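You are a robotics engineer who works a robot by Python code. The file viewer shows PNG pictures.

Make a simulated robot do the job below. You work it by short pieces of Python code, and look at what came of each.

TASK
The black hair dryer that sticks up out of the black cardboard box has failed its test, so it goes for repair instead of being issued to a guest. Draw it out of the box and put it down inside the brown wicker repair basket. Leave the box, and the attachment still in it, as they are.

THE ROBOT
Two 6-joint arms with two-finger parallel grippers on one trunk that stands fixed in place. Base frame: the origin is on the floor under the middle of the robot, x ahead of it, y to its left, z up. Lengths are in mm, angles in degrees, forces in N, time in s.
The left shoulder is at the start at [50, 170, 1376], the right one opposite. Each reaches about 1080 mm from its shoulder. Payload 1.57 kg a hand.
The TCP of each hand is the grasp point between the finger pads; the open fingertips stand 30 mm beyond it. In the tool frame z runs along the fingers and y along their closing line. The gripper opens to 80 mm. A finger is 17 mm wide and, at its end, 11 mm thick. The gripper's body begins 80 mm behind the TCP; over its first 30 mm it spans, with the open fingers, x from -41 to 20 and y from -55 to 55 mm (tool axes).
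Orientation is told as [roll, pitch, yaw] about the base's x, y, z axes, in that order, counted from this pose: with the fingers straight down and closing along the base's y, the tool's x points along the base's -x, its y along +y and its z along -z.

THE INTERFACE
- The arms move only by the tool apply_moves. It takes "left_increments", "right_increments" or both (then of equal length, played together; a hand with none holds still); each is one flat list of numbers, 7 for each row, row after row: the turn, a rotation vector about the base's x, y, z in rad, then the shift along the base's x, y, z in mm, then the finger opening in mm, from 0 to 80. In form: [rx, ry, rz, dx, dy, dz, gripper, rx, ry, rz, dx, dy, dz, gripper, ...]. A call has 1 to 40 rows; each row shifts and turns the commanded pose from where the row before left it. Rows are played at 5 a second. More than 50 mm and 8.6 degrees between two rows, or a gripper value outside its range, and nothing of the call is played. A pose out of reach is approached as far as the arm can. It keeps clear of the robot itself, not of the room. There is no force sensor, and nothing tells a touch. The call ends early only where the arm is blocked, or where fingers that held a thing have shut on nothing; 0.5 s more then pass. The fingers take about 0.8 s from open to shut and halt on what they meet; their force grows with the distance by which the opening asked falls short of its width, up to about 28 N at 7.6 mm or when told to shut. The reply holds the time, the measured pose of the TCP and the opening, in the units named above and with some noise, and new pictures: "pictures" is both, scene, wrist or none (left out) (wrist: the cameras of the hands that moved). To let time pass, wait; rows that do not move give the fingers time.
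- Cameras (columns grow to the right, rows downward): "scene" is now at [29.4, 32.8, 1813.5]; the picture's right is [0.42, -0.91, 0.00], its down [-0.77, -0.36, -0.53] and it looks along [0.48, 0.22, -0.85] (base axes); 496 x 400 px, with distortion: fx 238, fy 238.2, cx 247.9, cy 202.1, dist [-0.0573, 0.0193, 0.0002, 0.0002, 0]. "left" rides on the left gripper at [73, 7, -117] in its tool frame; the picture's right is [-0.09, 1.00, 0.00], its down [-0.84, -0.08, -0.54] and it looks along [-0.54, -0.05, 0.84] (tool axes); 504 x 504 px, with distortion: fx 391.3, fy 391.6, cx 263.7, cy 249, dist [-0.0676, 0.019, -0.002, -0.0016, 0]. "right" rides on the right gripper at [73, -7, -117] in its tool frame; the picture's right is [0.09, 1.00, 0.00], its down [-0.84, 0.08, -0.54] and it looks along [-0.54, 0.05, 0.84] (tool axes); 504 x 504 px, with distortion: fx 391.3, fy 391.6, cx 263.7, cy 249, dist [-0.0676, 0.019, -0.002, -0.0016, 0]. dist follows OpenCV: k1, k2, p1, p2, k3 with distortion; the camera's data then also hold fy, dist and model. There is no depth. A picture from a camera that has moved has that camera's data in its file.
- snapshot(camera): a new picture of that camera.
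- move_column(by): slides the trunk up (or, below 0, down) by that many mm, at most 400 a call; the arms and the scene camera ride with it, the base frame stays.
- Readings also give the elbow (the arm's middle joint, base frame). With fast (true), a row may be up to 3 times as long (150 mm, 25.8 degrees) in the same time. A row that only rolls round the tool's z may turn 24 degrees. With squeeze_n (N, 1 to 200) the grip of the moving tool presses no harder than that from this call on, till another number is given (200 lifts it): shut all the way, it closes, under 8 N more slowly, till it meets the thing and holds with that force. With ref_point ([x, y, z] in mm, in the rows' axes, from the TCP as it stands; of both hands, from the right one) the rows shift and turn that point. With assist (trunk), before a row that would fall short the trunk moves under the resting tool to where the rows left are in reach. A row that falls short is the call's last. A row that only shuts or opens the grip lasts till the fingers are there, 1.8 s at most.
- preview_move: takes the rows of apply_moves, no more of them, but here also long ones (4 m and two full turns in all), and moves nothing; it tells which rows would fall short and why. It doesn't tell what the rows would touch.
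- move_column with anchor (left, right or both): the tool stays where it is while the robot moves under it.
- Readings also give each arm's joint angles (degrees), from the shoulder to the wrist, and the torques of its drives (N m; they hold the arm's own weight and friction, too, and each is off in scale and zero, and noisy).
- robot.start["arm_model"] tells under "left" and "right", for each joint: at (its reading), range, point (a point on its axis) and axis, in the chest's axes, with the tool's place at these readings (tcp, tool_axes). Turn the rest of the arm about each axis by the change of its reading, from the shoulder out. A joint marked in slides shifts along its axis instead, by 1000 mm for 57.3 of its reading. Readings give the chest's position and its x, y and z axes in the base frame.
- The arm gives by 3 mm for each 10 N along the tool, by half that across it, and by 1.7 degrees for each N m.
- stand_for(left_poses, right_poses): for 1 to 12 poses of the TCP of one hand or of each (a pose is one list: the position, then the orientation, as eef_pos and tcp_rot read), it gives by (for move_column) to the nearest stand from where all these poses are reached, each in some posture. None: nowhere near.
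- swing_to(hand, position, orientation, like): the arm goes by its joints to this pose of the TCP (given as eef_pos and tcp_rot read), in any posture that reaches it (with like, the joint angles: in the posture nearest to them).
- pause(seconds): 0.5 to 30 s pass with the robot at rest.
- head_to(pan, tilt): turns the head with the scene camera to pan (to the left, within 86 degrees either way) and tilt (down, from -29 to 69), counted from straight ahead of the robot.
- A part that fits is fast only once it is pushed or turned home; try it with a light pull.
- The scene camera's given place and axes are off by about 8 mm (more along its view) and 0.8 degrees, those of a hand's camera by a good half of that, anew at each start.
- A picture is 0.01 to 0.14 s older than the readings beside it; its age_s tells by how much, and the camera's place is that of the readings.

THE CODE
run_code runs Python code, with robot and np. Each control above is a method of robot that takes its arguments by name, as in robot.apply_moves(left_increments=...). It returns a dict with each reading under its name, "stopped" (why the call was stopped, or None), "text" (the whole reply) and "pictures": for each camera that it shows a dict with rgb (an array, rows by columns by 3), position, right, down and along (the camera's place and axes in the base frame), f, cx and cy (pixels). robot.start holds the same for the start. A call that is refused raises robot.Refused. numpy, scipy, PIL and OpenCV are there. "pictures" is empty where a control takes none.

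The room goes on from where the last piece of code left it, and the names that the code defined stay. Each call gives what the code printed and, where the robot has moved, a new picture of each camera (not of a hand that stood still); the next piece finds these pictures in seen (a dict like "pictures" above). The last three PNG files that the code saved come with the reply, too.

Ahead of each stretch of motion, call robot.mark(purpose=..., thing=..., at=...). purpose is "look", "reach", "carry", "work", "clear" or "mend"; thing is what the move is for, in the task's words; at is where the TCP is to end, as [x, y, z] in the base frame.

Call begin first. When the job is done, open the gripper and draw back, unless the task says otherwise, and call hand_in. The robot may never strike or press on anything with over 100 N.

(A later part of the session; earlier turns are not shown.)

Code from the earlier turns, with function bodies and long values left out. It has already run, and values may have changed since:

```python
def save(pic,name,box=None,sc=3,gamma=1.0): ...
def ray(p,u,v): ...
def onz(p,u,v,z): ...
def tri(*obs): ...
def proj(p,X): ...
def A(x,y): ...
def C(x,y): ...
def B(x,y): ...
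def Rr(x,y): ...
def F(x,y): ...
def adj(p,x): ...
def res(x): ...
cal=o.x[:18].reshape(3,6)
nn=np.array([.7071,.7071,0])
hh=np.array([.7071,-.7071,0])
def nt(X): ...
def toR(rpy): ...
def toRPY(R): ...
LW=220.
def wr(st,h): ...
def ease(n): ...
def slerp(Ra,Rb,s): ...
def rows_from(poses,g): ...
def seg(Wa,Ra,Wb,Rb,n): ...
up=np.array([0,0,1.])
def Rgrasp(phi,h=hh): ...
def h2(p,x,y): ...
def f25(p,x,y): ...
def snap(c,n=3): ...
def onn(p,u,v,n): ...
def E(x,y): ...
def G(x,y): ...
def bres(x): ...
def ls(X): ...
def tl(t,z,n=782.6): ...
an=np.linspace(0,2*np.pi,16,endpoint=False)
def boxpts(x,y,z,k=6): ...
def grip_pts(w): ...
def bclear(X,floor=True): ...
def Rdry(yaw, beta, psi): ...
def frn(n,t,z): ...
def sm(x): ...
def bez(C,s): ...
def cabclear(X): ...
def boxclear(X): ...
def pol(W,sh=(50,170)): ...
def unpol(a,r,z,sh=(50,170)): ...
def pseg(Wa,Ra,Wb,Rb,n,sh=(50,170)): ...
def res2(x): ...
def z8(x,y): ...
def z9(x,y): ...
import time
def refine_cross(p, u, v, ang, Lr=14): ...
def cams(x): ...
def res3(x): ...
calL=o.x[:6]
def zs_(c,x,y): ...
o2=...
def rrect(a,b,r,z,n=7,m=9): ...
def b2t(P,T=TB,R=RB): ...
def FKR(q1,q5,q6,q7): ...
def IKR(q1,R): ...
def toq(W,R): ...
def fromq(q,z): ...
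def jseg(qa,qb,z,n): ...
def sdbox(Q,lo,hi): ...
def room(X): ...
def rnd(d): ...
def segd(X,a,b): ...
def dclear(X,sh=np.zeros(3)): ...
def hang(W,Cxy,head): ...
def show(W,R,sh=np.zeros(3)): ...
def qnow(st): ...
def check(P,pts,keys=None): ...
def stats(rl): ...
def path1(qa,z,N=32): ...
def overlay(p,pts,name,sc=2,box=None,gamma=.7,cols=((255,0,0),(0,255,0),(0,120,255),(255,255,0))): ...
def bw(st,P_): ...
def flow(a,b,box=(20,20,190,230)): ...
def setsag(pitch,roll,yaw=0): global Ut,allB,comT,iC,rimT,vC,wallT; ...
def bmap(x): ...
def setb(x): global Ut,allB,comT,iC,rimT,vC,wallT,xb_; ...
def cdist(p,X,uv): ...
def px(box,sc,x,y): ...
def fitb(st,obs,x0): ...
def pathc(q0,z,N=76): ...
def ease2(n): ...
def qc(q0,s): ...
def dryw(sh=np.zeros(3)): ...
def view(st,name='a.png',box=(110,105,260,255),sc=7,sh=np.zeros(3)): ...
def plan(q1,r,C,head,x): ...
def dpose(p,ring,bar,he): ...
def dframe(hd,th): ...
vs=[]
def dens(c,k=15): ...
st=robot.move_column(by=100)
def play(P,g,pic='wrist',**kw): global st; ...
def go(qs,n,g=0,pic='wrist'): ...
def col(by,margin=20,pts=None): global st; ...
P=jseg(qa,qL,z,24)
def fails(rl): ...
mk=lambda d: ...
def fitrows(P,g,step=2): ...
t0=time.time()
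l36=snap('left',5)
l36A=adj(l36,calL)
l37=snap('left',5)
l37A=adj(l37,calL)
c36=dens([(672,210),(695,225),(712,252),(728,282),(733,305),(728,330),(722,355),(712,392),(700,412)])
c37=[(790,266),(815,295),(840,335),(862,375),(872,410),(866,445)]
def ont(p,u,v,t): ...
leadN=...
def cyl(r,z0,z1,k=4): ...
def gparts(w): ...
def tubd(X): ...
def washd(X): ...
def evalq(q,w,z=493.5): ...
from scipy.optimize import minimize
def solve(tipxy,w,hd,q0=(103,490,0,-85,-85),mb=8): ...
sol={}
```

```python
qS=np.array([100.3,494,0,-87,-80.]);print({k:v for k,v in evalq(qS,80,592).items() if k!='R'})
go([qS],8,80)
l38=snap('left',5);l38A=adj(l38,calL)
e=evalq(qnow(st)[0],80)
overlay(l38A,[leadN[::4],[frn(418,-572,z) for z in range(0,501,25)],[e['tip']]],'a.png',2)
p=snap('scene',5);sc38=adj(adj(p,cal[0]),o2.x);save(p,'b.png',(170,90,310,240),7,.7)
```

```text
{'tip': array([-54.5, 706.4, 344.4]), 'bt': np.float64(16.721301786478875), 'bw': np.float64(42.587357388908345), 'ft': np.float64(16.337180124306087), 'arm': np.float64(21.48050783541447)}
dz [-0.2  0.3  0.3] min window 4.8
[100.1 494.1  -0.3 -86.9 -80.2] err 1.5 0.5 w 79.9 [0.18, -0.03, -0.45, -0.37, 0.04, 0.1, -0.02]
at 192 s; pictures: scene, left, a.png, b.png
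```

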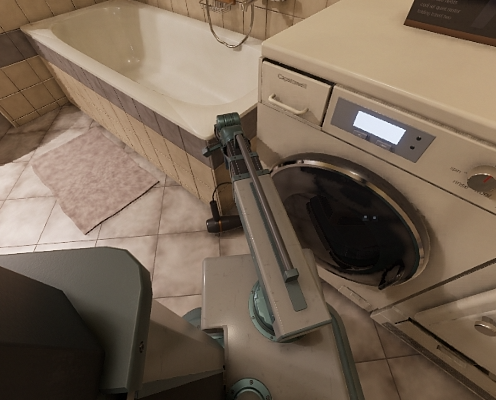

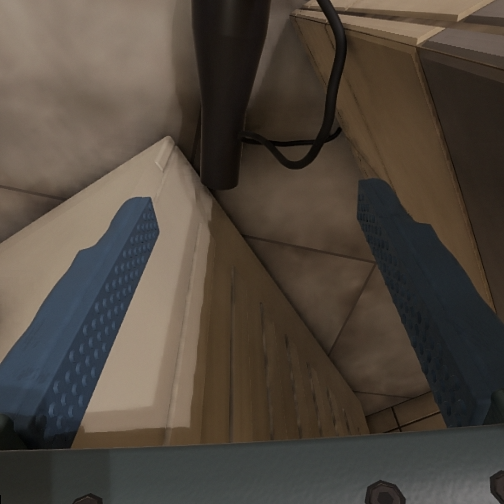

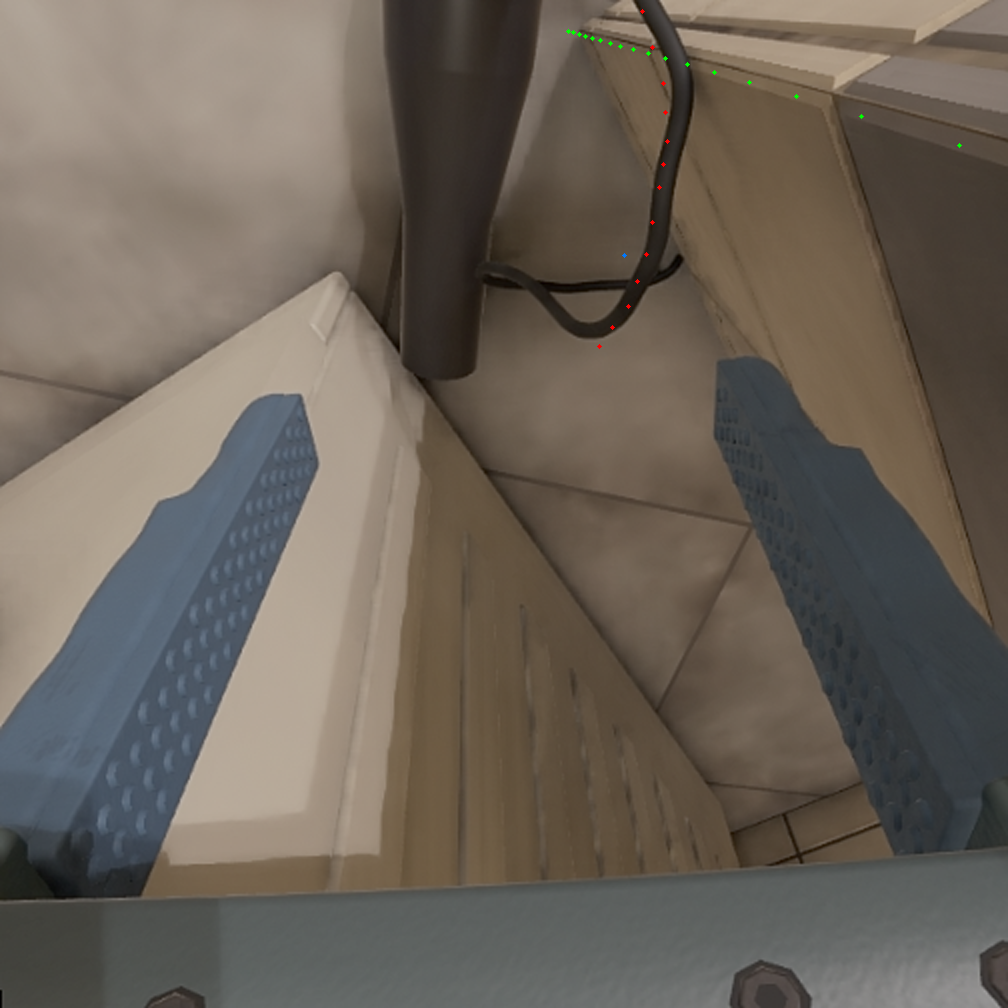

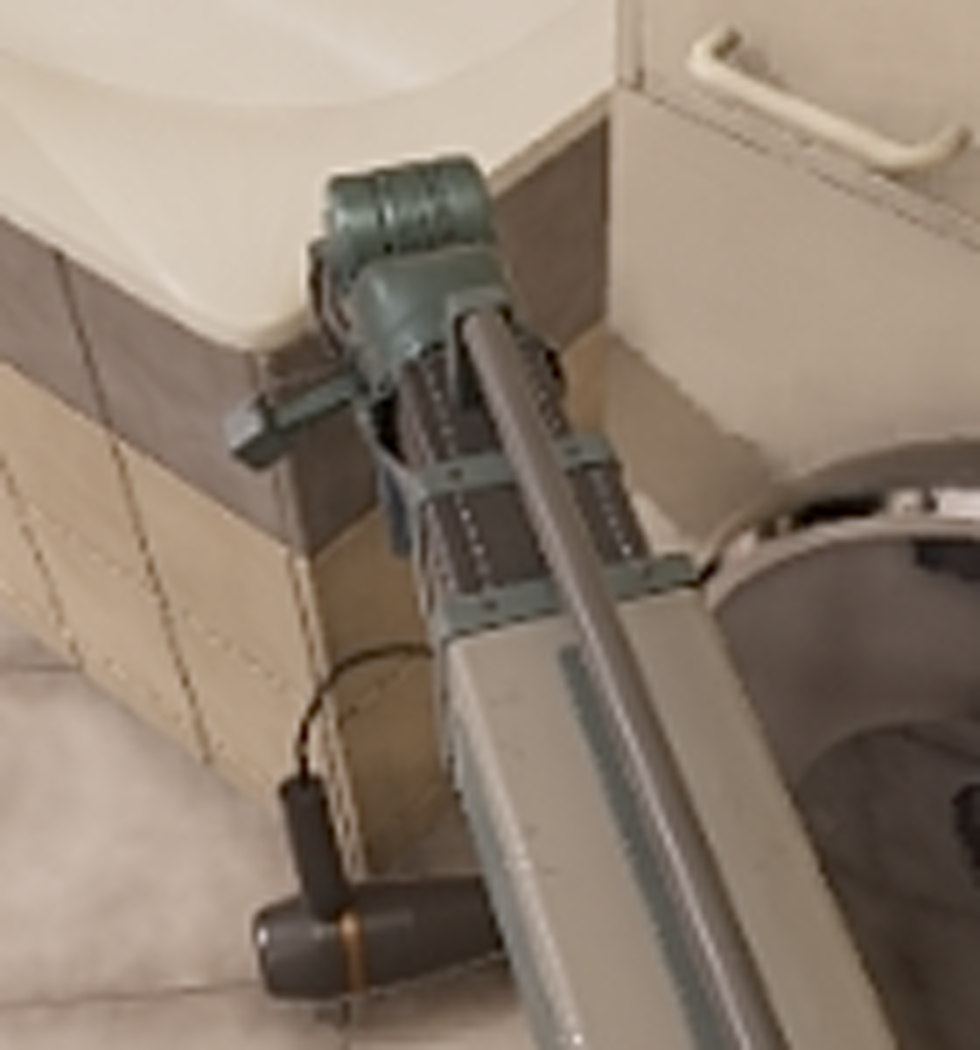

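```python
c38=dens([(642,0),(662,30),(678,62),(682,95),(678,130),(668,170),(661,210),(655,250),(640,288),(622,318),(600,331)])
for q in c37[3:]:
    X,e=min([tri(h2(l37A,*q),h2(l38A,*p)) for p in c38],key=lambda c:c[1][0]);print('37',X,nt(X),e)
for q in[(728,282),(733,305),(728,330),(722,355),(712,392),(700,412)]:
    X,e=min([tri(h2(l36A,*q),h2(l38A,*p)) for p in c38],key=lambda c:c[1][0]);print('36',X,nt(X),e)
for q in[(330,678),(360,657),(395,649),(425,650)]:
    X,e=min([tri((sc38,*px((170,90),7,*q)),h2(l38A,*p)) for p in c38],key=lambda c:c[1][0]);print('s',X,nt(X),e)
print('finger',proj(l38A,bw(st,np.array([[8.5,40,30],[-8.5,40,30],[8.5,-40,30],[-8.5,-40,30]])))*2+.5,'seen (717,362),(715,437),(300,395),(319,463)')
print('finger scene',(proj(sc38,bw(st,np.array([[8.5,40,30],[8.5,51,30]])))-(170,90)+.5)*7)
for nm,obs_ in dict(band=[h2(l38A,833,95),h2(l36A,798,324),(sc38,*px((170,90),7,310,557))],front=[h2(l38A,915,42),h2(l36A,828,307)]).items():
    X,e=tri(*obs_);print(nm,nt(X),e)
print('end foot',[nt(onz(*h2(l38A,*q),0)) for q in[(575,35),(640,170),(735,345)]])
```

```text
37 [-105.9  709.8  231.9] [ 427.  -576.8  231.9] [0.0, 0.0]
37 [-99.3 707.3 253.3] [ 429.9 -570.3  253.3] [0.1, 0.1]
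37 [-88.4 708.  258.1] [ 438.1 -563.1  258.1] [0.0, 0.0]
36 [-114.4  682.   311.3] [ 401.3 -563.1  311.3] [0.0, 0.0]
36 [-112.4  668.7  373.4] [ 393.4 -552.3  373.4] [0.0, 0.0]
36 [-81.1 716.2 228.5] [ 449.1 -563.8  228.5] [0.1, 0.1]
36 [-62.5 724.3 208.8] [ 468.  -556.3  208.8] [0.1, 0.1]
36 [-41.5 723.1 219.6] [ 482.  -540.6  219.6] [0.2, 0.2]
36 [-29.3 718.  227.3] [ 487.  -528.4  227.3] [0.0, 0.0]
s [-108.9  704.5  246.5] [ 421.1 -575.2  246.5] [0.1, 0.1]
s [-89.2 707.1 261.1] [ 436.9 -563.1  261.1] [0.1, 0.1]
s [-68.1 710.  262.4] [ 453.9 -550.2  262.4] [0.2, 0.2]
s [-50.1 712.3 256.5] [ 468.2 -539.1  256.5] [0.1, 0.1]
finger [[706.6 351.8]
 [703.8 428.5]
 [304.9 385. ]
 [323.8 458.4]] seen (717,362),(715,437),(300,395),(319,463)
finger scene [[394.2 563.6]
 [386.6 549.7]]
band [ 420.7 -575.5  354.1] [1.2, 0.6, 1.7]
front [ 417.8 -588.2  358.8] [0.3, 0.3]
end foot [array([ 421.6, -574.5,    0. ]), array([ 503.1, -574.5,    0. ]), array([ 636.3, -582. ,    0. ])]
at 192 s; pictures: none, as the robot has not moved
```

```python
qS=np.array([100.1,507,0,-86.8,-83.]);print({k:v for k,v in evalq(qS,80).items() if k!='R'})
go([qS],4,80)
e=evalq(qnow(st)[0],80);print({k:v for k,v in e.items() if k!='R'});assert e['bt']>3 and e['tip'][1]>717 and e['arm']>12
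st=robot.move_column(by=-70);print(st['stopped'],st['left_joint torques']);assert not st['stopped']
l39=snap('left',2);l39A=adj(l39,calL);e=evalq(qnow(st)[0],80);print(e['tip'])
overlay(l39A,[leadN[::4],[e['tip']+up*k+e['R'][:,0]*s for k in(0,14) for s in(-8.5,0,8.5)]],'a.png',2)
```

```text
{'tip': array([-53.1, 721.1, 246.1]), 'bt': np.float64(7.027095074500153), 'bw': np.float64(51.88127206749118), 'ft': np.float64(6.933976712819685), 'arm': np.float64(19.557479118069395)}
dz [-0.2 -0.2 -0.1] min window 4.8
[100.4 506.6   0.3 -86.7 -82.8] err 2.7 0.6 w 79.9 [-0.17, -0.05, -0.08, -0.21, -0.01, 0.08, 0.01]
{'tip': array([-54.9, 720.6, 246.1]), 'bt': np.float64(6.0257588540738425), 'bw': np.float64(52.95716452947005), 'ft': np.float64(6.005284355362164), 'arm': np.float64(21.716744442501025)}
None [-0.05, -0.03, 0.07, -0.1, -0.01, 0.06, 0.0]
[-55.  721.4 246.1]
at 195 s; pictures: scene, right, left, a.png
```

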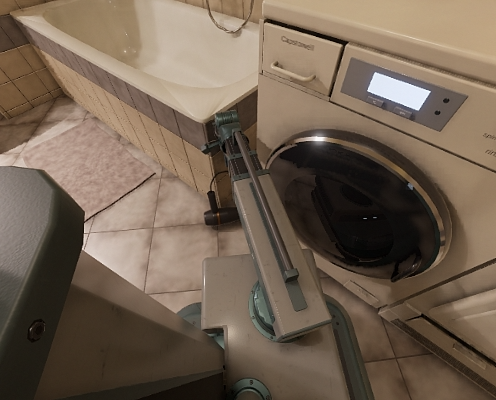

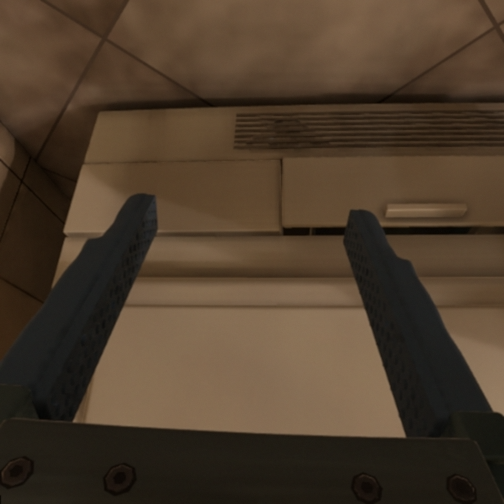

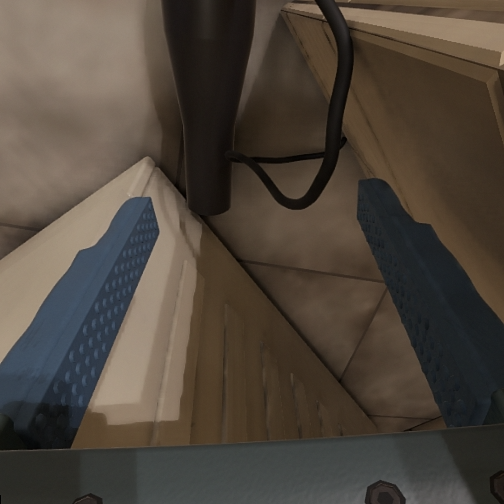

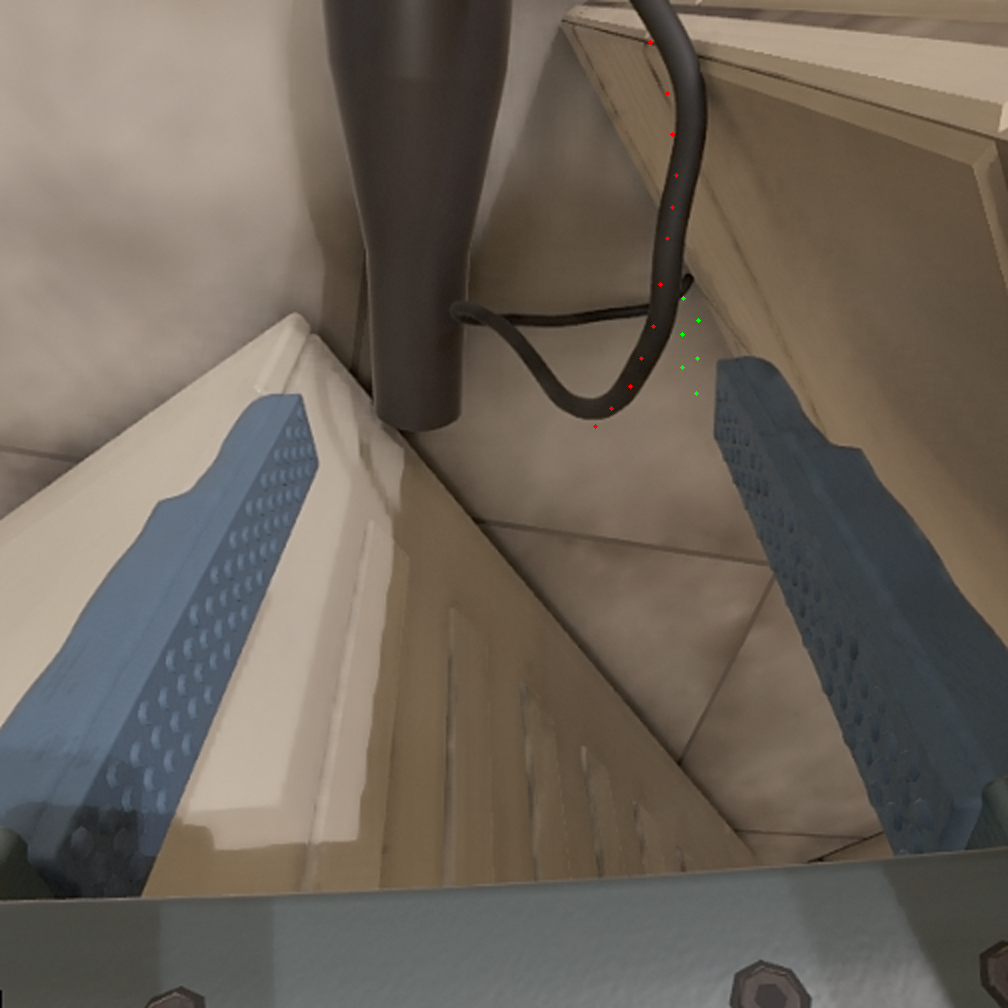

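```python
st=robot.move_column(by=float(st['trunk travel left (down, up)'][0]));print(st['stopped'],st['left_joint torques'],st['left_eef_pos'],st['trunk travel left (down, up)']);assert not st['stopped']
l40=snap('left',1)
q2=np.array([102.3,503,0,-91.5,-89.]);print({k:v for k,v in evalq(q2,50).items() if k!='R'})
go([q2],10,np.linspace(77,50,10))
l41=snap('left',1);p=snap('scene',5);sc41=adj(adj(p,cal[0]),o2.x)
save(np.hstack([l40['rgb'][:330,150:450],l41['rgb'][:330,150:450]]),'a.png',None,2.5,.6);save(p,'b.png',(170,90,310,240),7,.7)
```

```text
None [0.13, -0.03, 0.3, 0.11, -0.01, 0.06, 0.01] [-43.0, 680.2, 274.5] [0.0, 970.0]
{'tip': array([-61.5, 679.4, 242.9]), 'bt': np.float64(8.963419386999476), 'bw': np.float64(53.395837363921245), 'ft': np.float64(26.830235815354968), 'arm': np.float64(35.400232740476)}
dz [-0.1 -0.5 -0.4] min window 4.8
[102.2 502.6  -0.2 -91.4 -88.9] err 1.4 0.2 w 49.8 [-0.22, -0.07, -0.03, -0.13, -0.1, -0.1, 0.04]
at 198 s; pictures: scene, right, left, a.png, b.png
```

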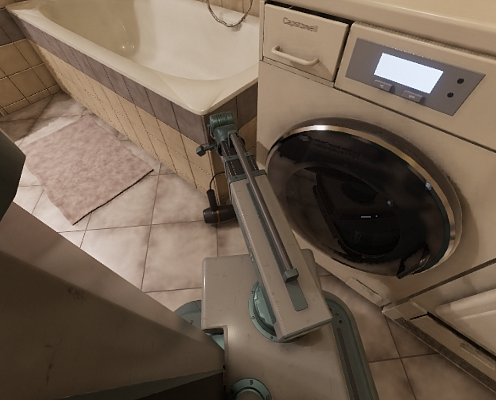

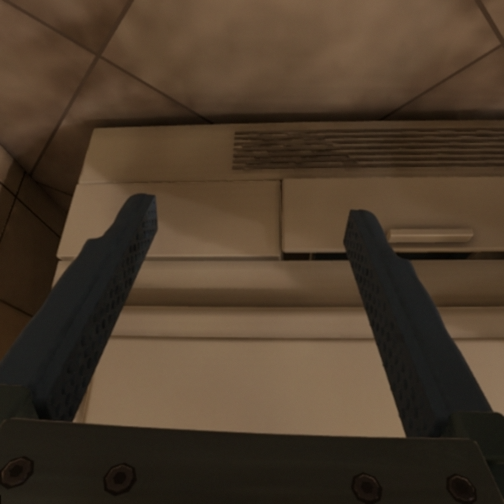

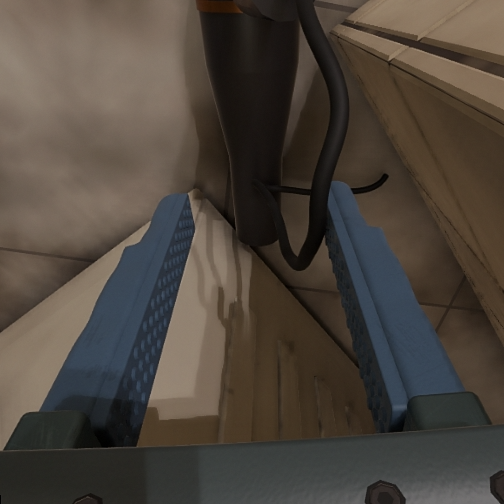

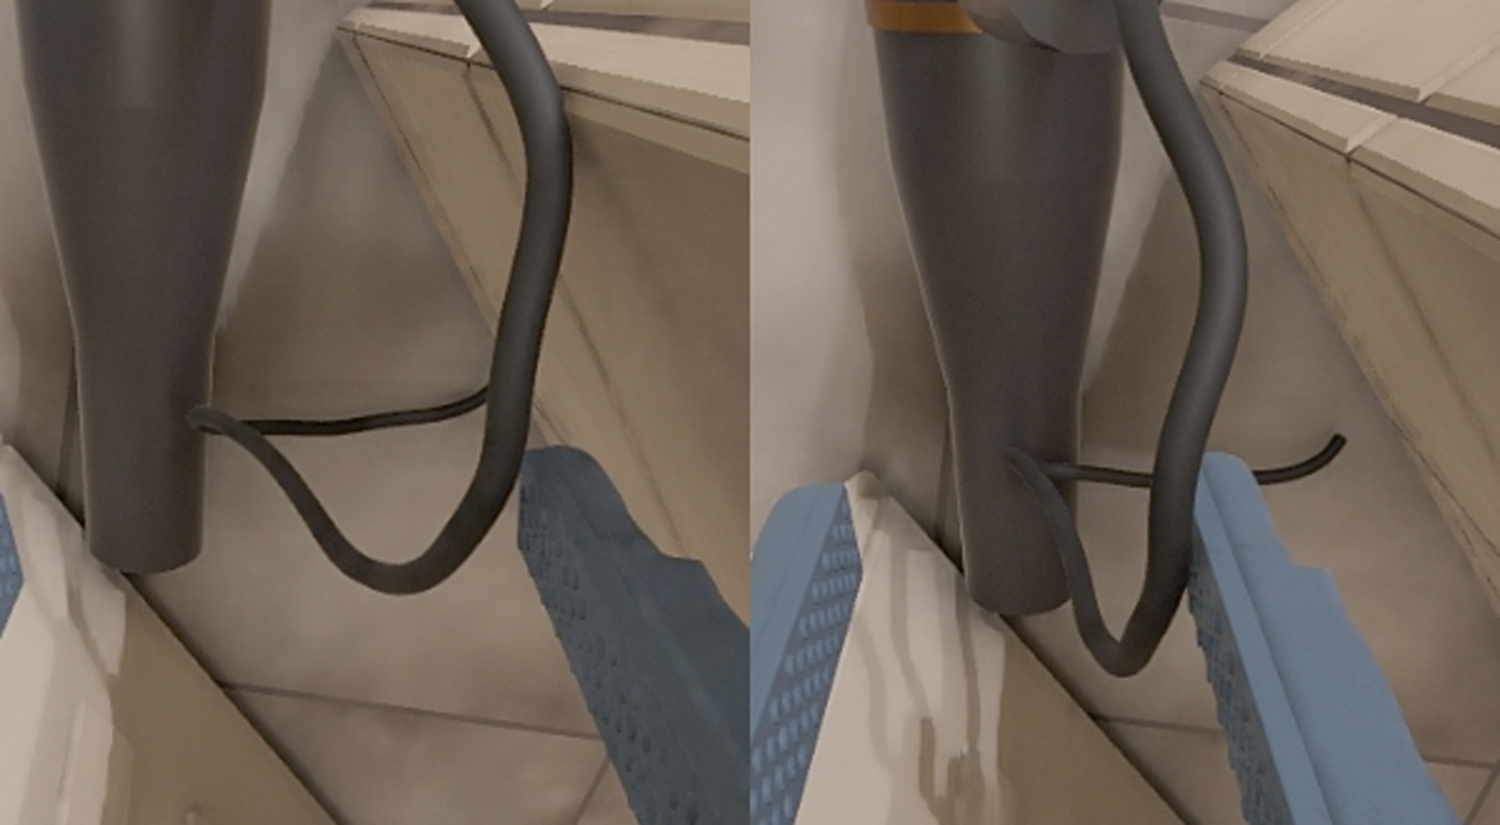

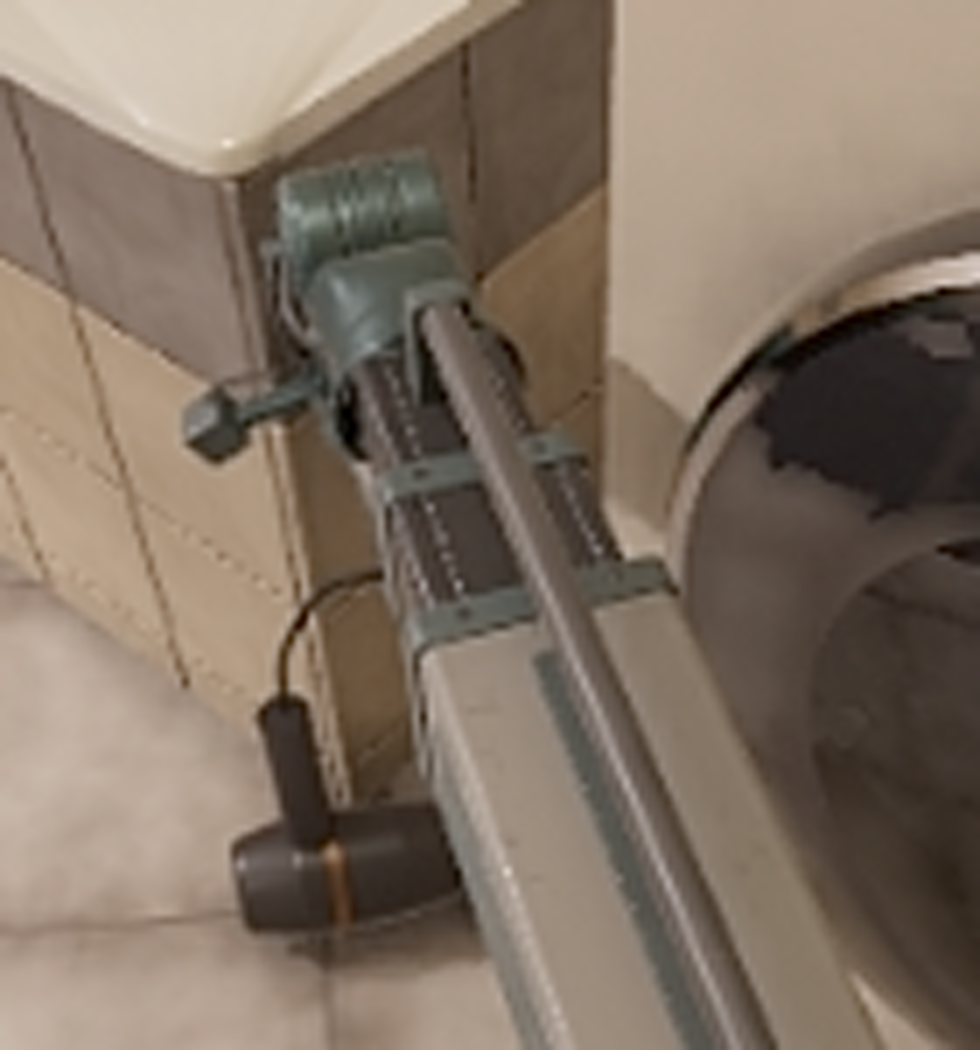

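```python
def tolocal(st,X): W,R=wr(st,'left');return (X-W-LW*R[:,2])@R
c41=dens([(1140,20),(1150,85),(1195,165),(1222,250),(1215,330),(1185,430),(1172,500),(1166,580),(1150,630)])
for q in[(303,612),(330,587),(355,578),(380,575)]:
    X,e=min([tri((sc41,*px((170,90),7,*q)),(adj(l41,calL),*px((150,0),2.5,p[0]-750,p[1]))) for p in c41],key=lambda c:c[1][0]);print('s',X,tolocal(st,X),e)
q3=np.array([103.6,490,-1,-88.5,-95.]);print({k:v for k,v in evalq(q3,18).items() if k!='R'})
go([q3],10,np.linspace(47,18,10))
l42=snap('left',1);p=snap('scene',5);sc42=adj(adj(p,cal[0]),o2.x)
save(l42,'a.png',(120,0,400,330),3,.6);save(p,'b.png',(170,90,310,240),7,.7)
```

```text
s [-112.7  669.5  250.9] [52.7 27.  22.6] [0.0, 0.0]
s [-96.7 676.8 261.2] [35.4 30.2 12.2] [0.1, 0.1]
s [-82.5 675.4 268.5] [22.  25.4  5. ] [0.1, 0.1]
s [-69.1 676.  268.6] [ 8.8 22.9  4.9] [0.0, 0.0]
{'tip': array([-72.3, 660.5, 243.8]), 'bt': np.float64(8.405721026699325), 'bw': np.float64(63.71564859887208), 'ft': np.float64(35.803372891151525), 'arm': np.float64(44.88941086472974)}
dz [ 0.1 -0.1  0. ] min window 4.8
[103.4 492.   -0.9 -88.8 -94.8] err 2.6 0.3 w 18.5 [-0.45, -0.06, 0.54, 0.25, -0.12, 0.09, -0.03]
at 200 s; pictures: scene, left, a.png, b.png
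```

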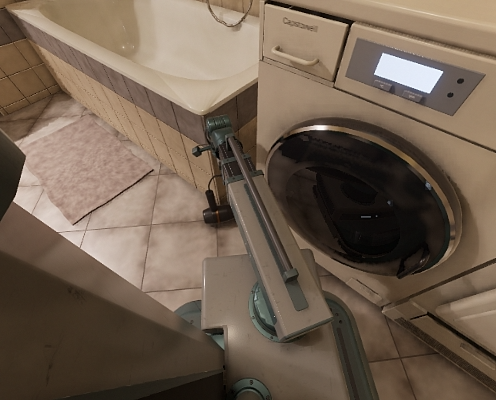

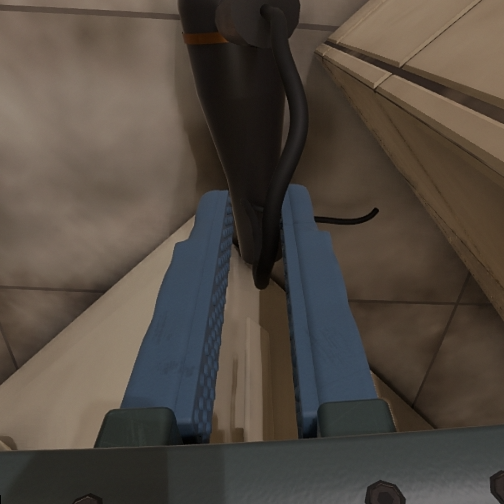

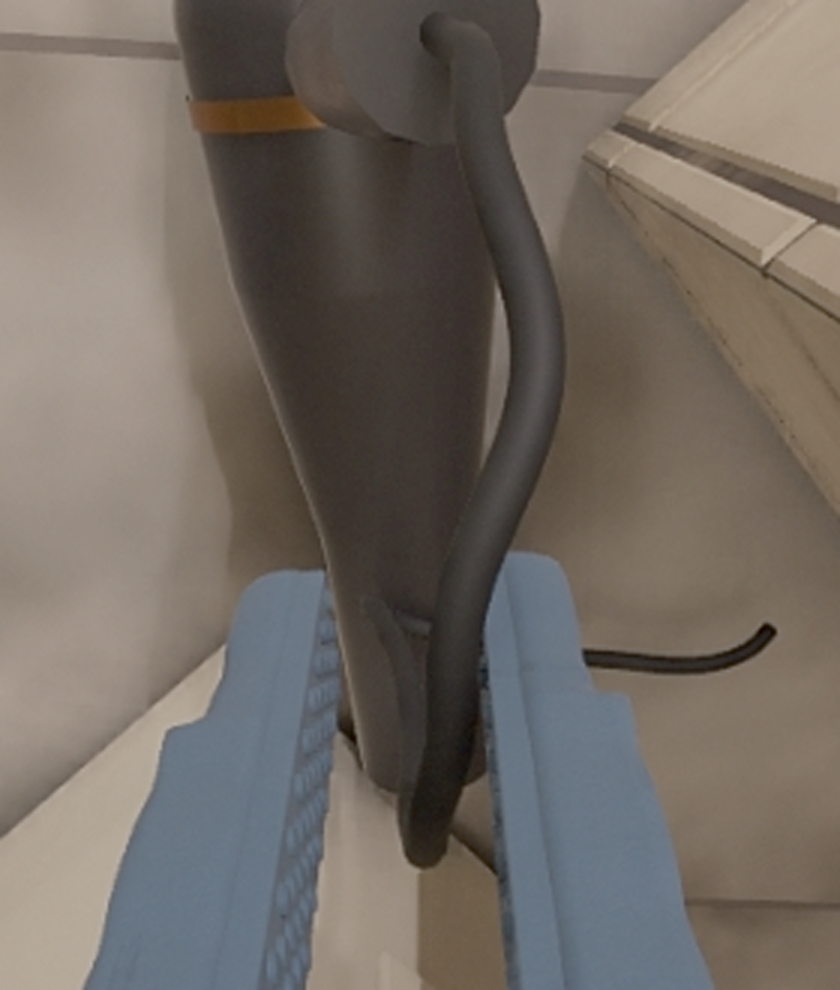

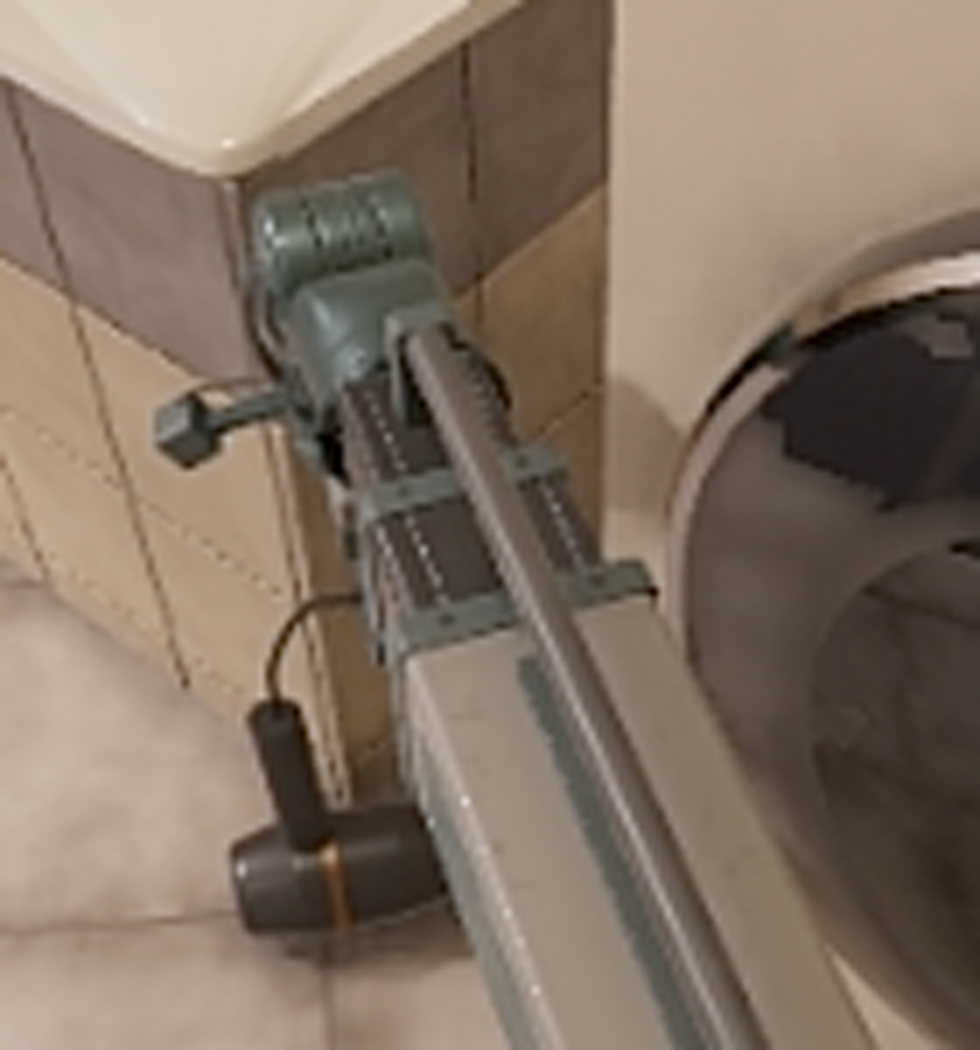

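```python
st=robot.apply_moves(left_increments=[0,0,0,0,0,0,0],pictures='wrist');l43=st['pictures']['left'];print(st['stopped'],st['left_width'])
assert st['left_width']>2
q4=np.array([105.8,478,0,-87,-97.]);print({k:v for k,v in evalq(q4,6).items() if k!='R'})
go([q4],5,0)
st=robot.move_column(by=60);print(st['stopped'],st['left_width'],st['left_joint torques'],st['left_eef_pos'])
l44=snap('left',1);p=snap('scene',1);sc44=adj(adj(p,cal[0]),o2.x)
save(np.hstack([l43['rgb'][:400,120:400],l44['rgb'][:400,120:400]]),'a.png',None,2.5,.6);save(p,'b.png',(160,100,300,250),7,.7)
```

```text
None 4.8
{'tip': array([-84.2, 645.5, 244. ]), 'bt': np.float64(11.917609284496502), 'bw': np.float64(76.65611264013255), 'ft': np.float64(43.465549423986175), 'arm': np.float64(60.63237962110672)}
dz [1.4 1.5 1.5] min window 4.9
[106.  476.2  -0.2 -86.9 -97. ] err 2.9 0.3 w 4.8 [0.4, -0.03, 0.43, 0.23, -0.04, 0.13, 0.04]
None 4.8 [-0.63, -0.05, -0.3, -0.46, -0.08, 0.1, 0.03] [-85.1, 640.3, 334.5]
at 206 s; pictures: scene, right, left, a.png, b.png
```

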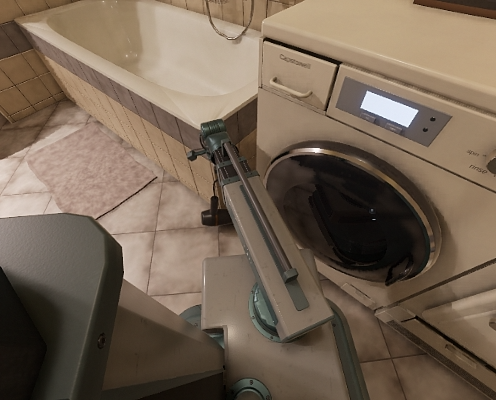

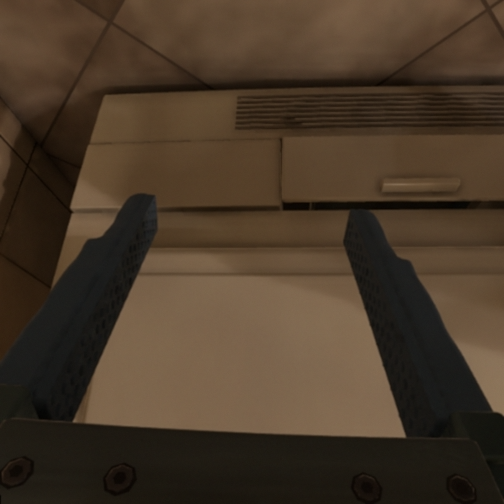

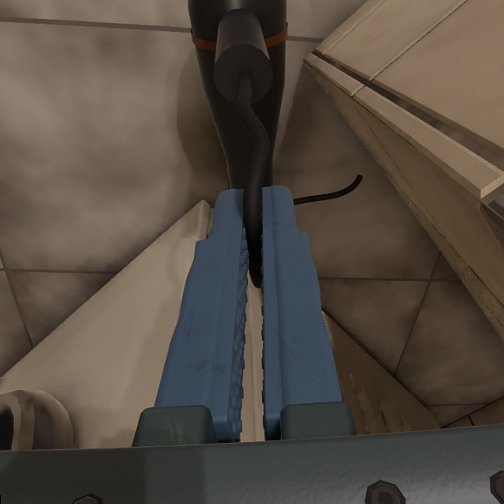

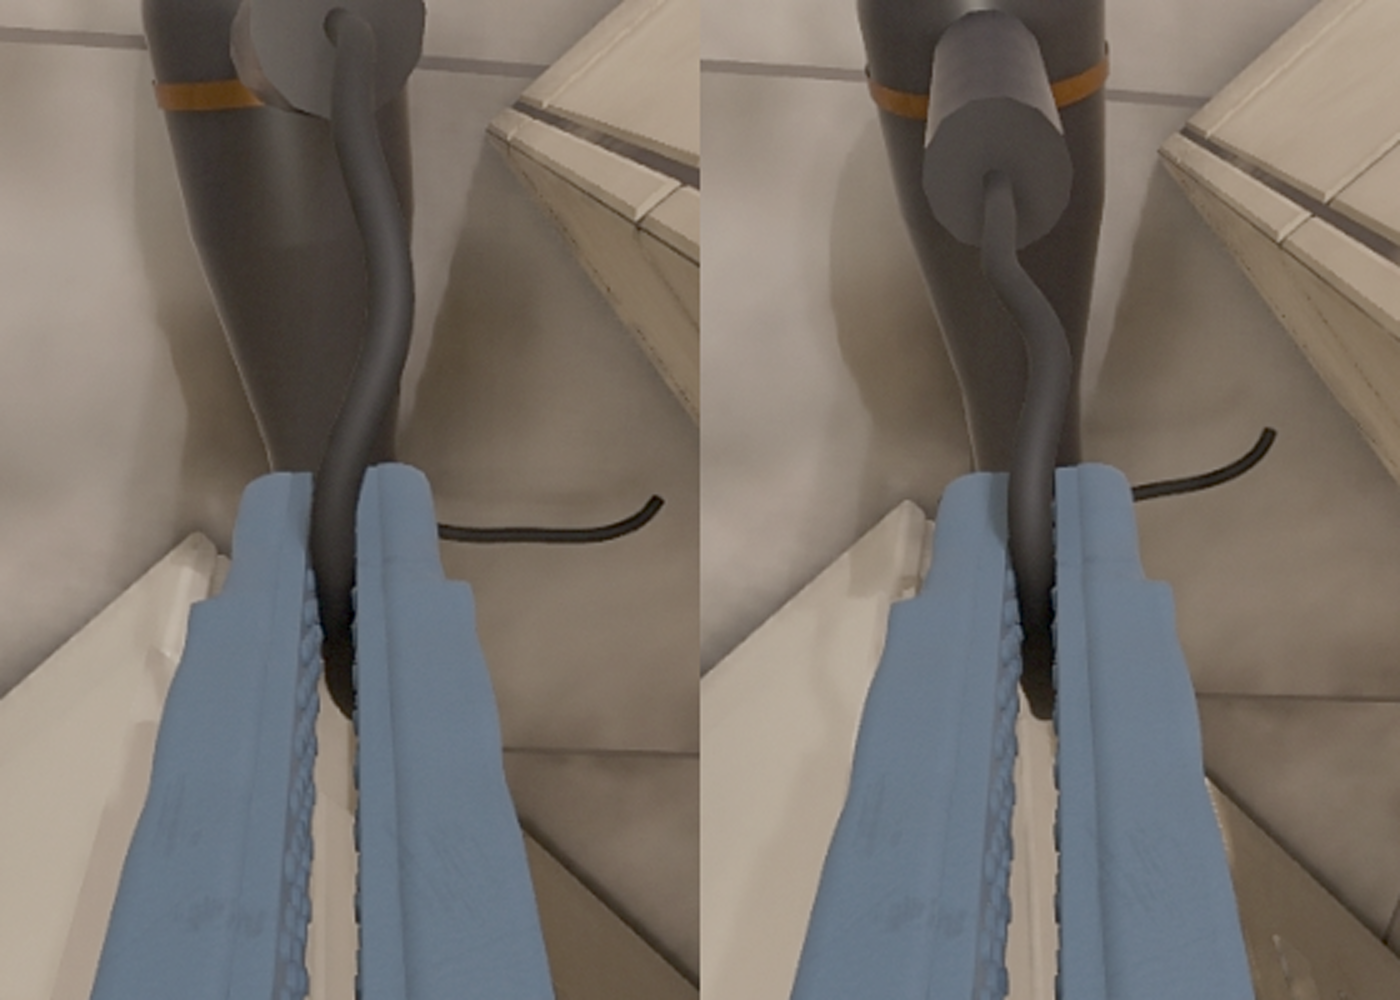

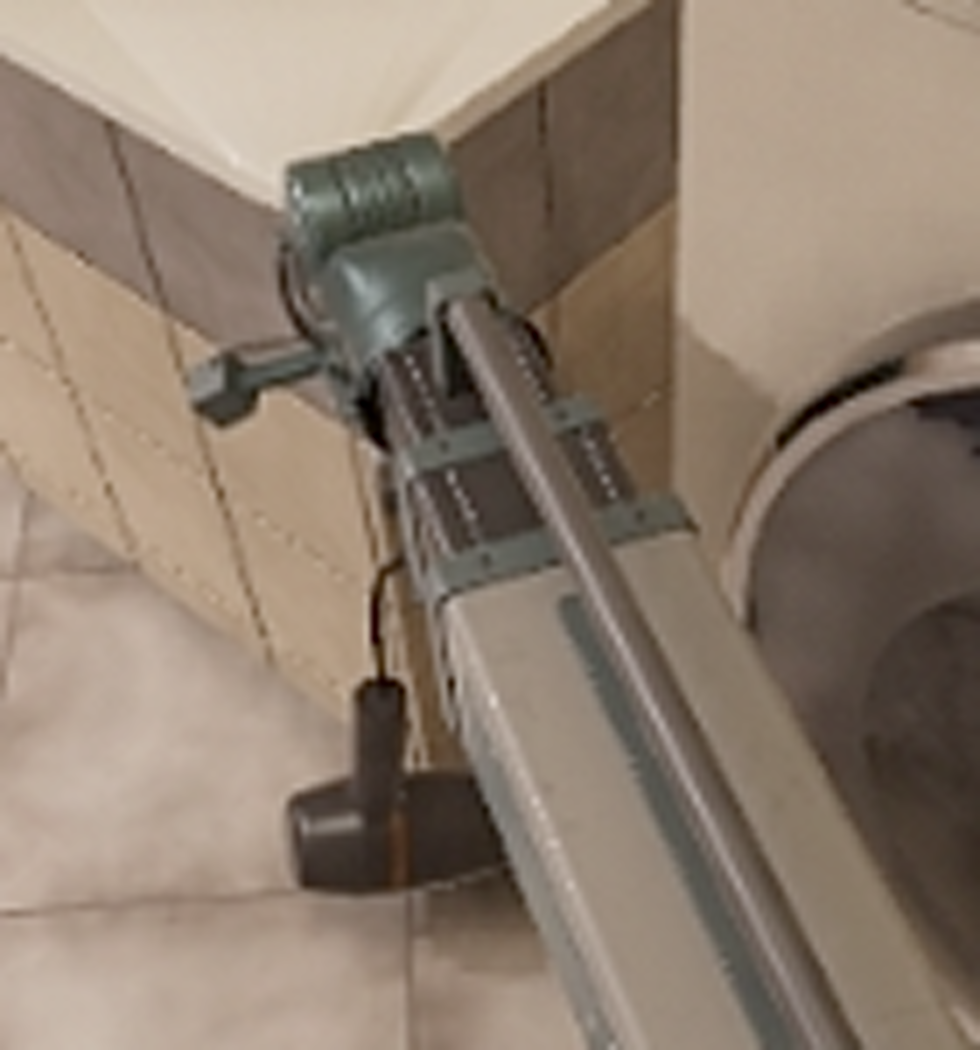

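```python
robot.mark(purpose='carry',thing='black hair dryer',at=[870,50,1170])
st=robot.move_column(by=90);print(st['stopped'],st['left_width'],st['left_joint torques'],st['left_eef_pos'])
l45=snap('left',1);p=snap('scene',1);sc45=adj(adj(p,cal[0]),o2.x);st45=st
save(np.hstack([l44['rgb'][:400,120:400],l45['rgb'][:400,120:400]]),'a.png',None,2.5,.6);save(p,'b.png',(160,100,300,250),7,.7)
```

```text
None 5.4 [-0.18, -0.05, -0.06, -0.22, -0.03, 0.12, 0.0] [-84.3, 641.2, 424.5]
at 208 s; pictures: scene, right, left, a.png, b.png
```

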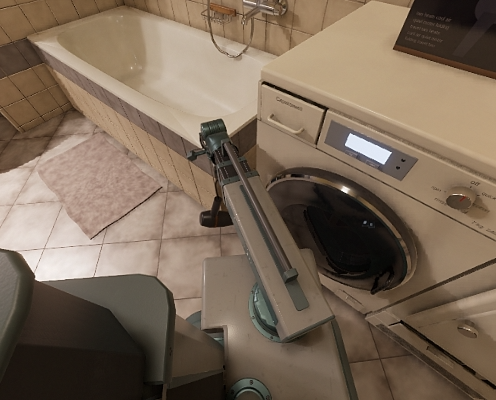

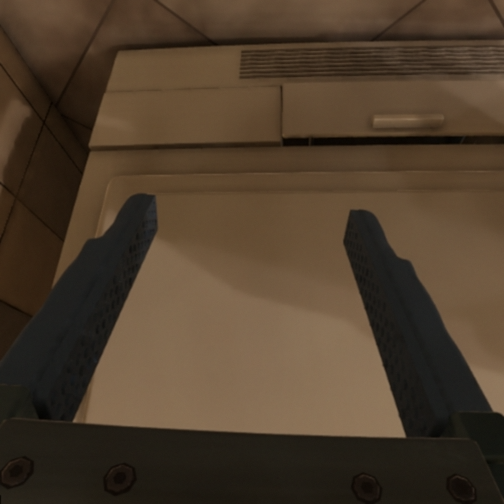

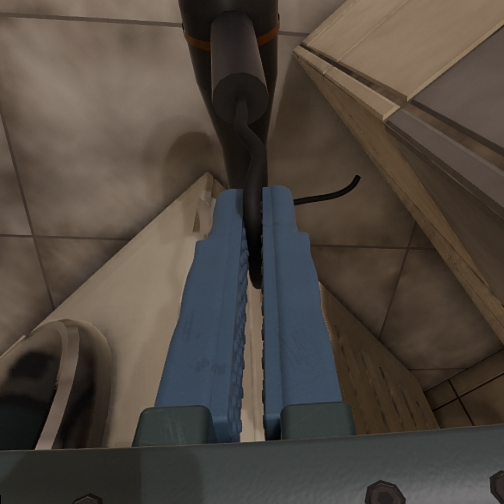

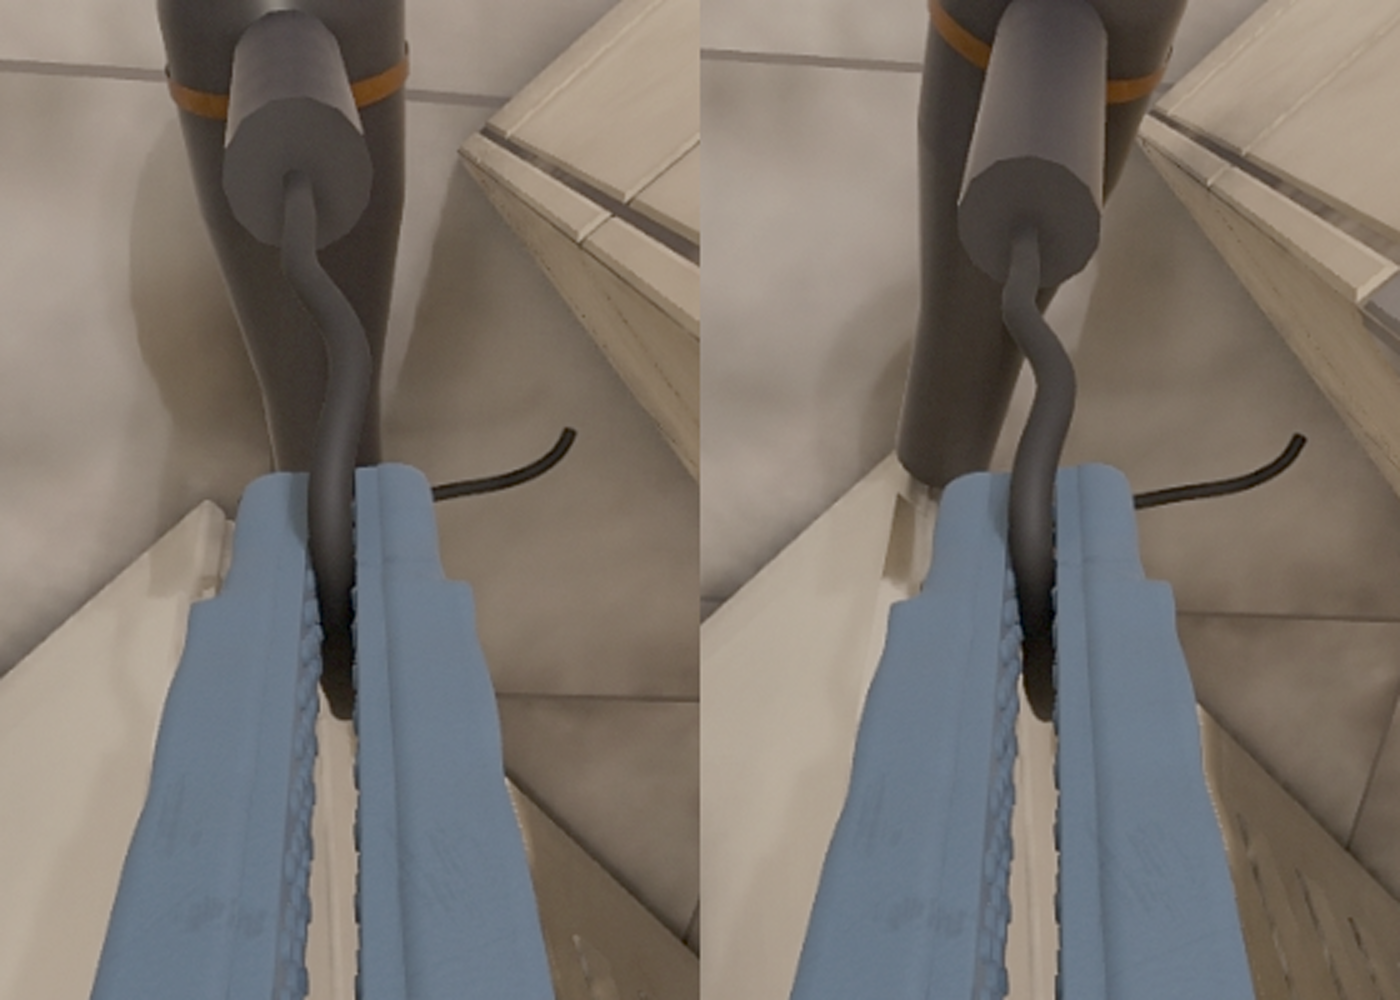

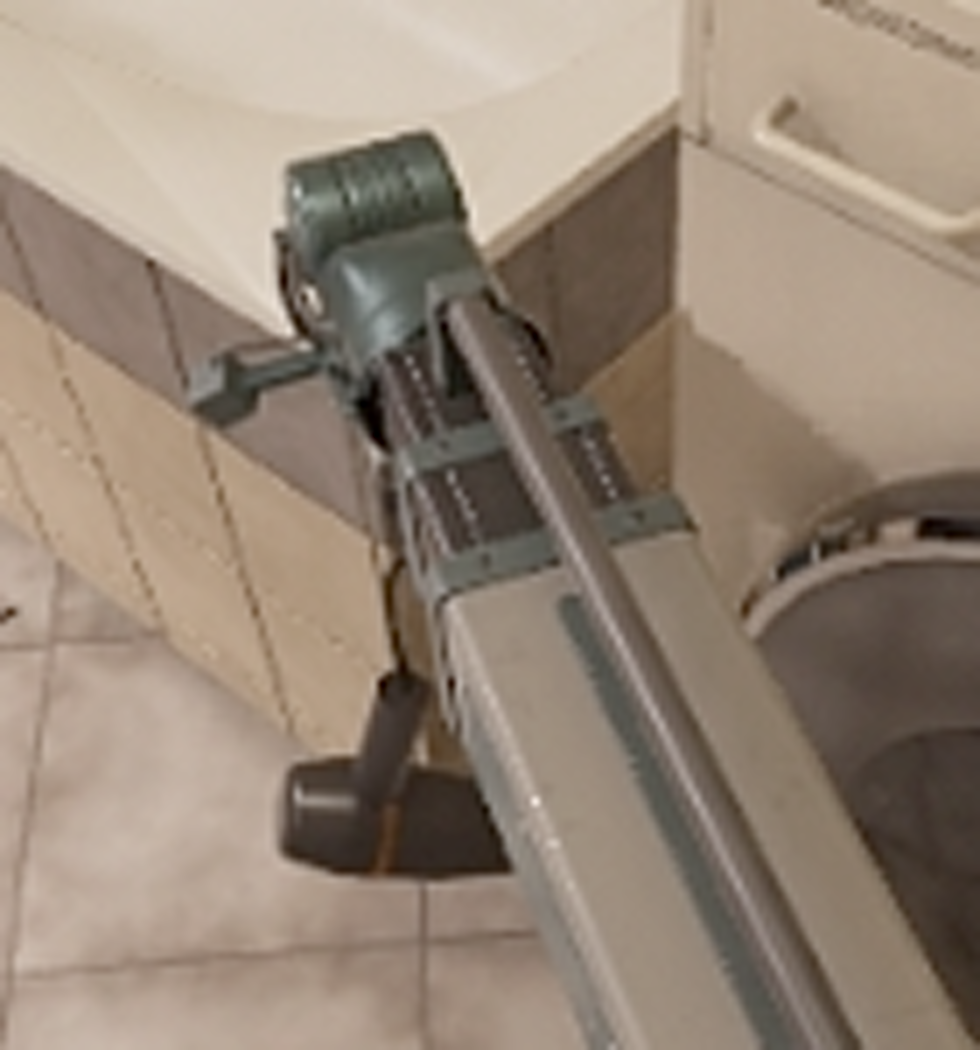

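```python
go([np.array([105.9,478,-3,-87,-84.])],8,0)
st=robot.move_column(by=400);print(st['stopped'],st['left_width'],st['left_joint torques'],st['left_eef_pos']);l46=snap('left',1)
assert not st['stopped'] and st['left_width']>3
st=robot.move_column(by=400);print(st['stopped'],st['left_width'],st['left_joint torques'],st['left_eef_pos'],st['trunk travel left (down, up)'])
l47=snap('left',1);p=snap('scene',1);sc47=adj(adj(p,cal[0]),o2.x);st47=st
save(np.hstack([l46['rgb'][:400,120:400],l47['rgb'][:400,120:400]]),'a.png',None,2.5,.6);save(p,'b.png',(160,100,300,250),7,.7)
```

```text
dz [-0.1 -0.6  0. ] min window 4.8
[105.8 478.2  -3.2 -87.1 -84.1] err 0.6 0.3 w 5.4 [0.41, -0.08, -0.1, -0.26, -0.21, 0.11, 0.04]
None 5.4 [0.09, -0.02, -0.05, -0.19, -0.16, 0.08, 0.01] [-95.7, 637.2, 824.4]
None 5.4 [-0.19, -0.04, -0.01, -0.12, -0.19, 0.09, 0.02] [-96.4, 637.3, 1224.7] [-950.0, 20.0]
at 230 s; pictures: scene, right, left, a.png, b.png
```

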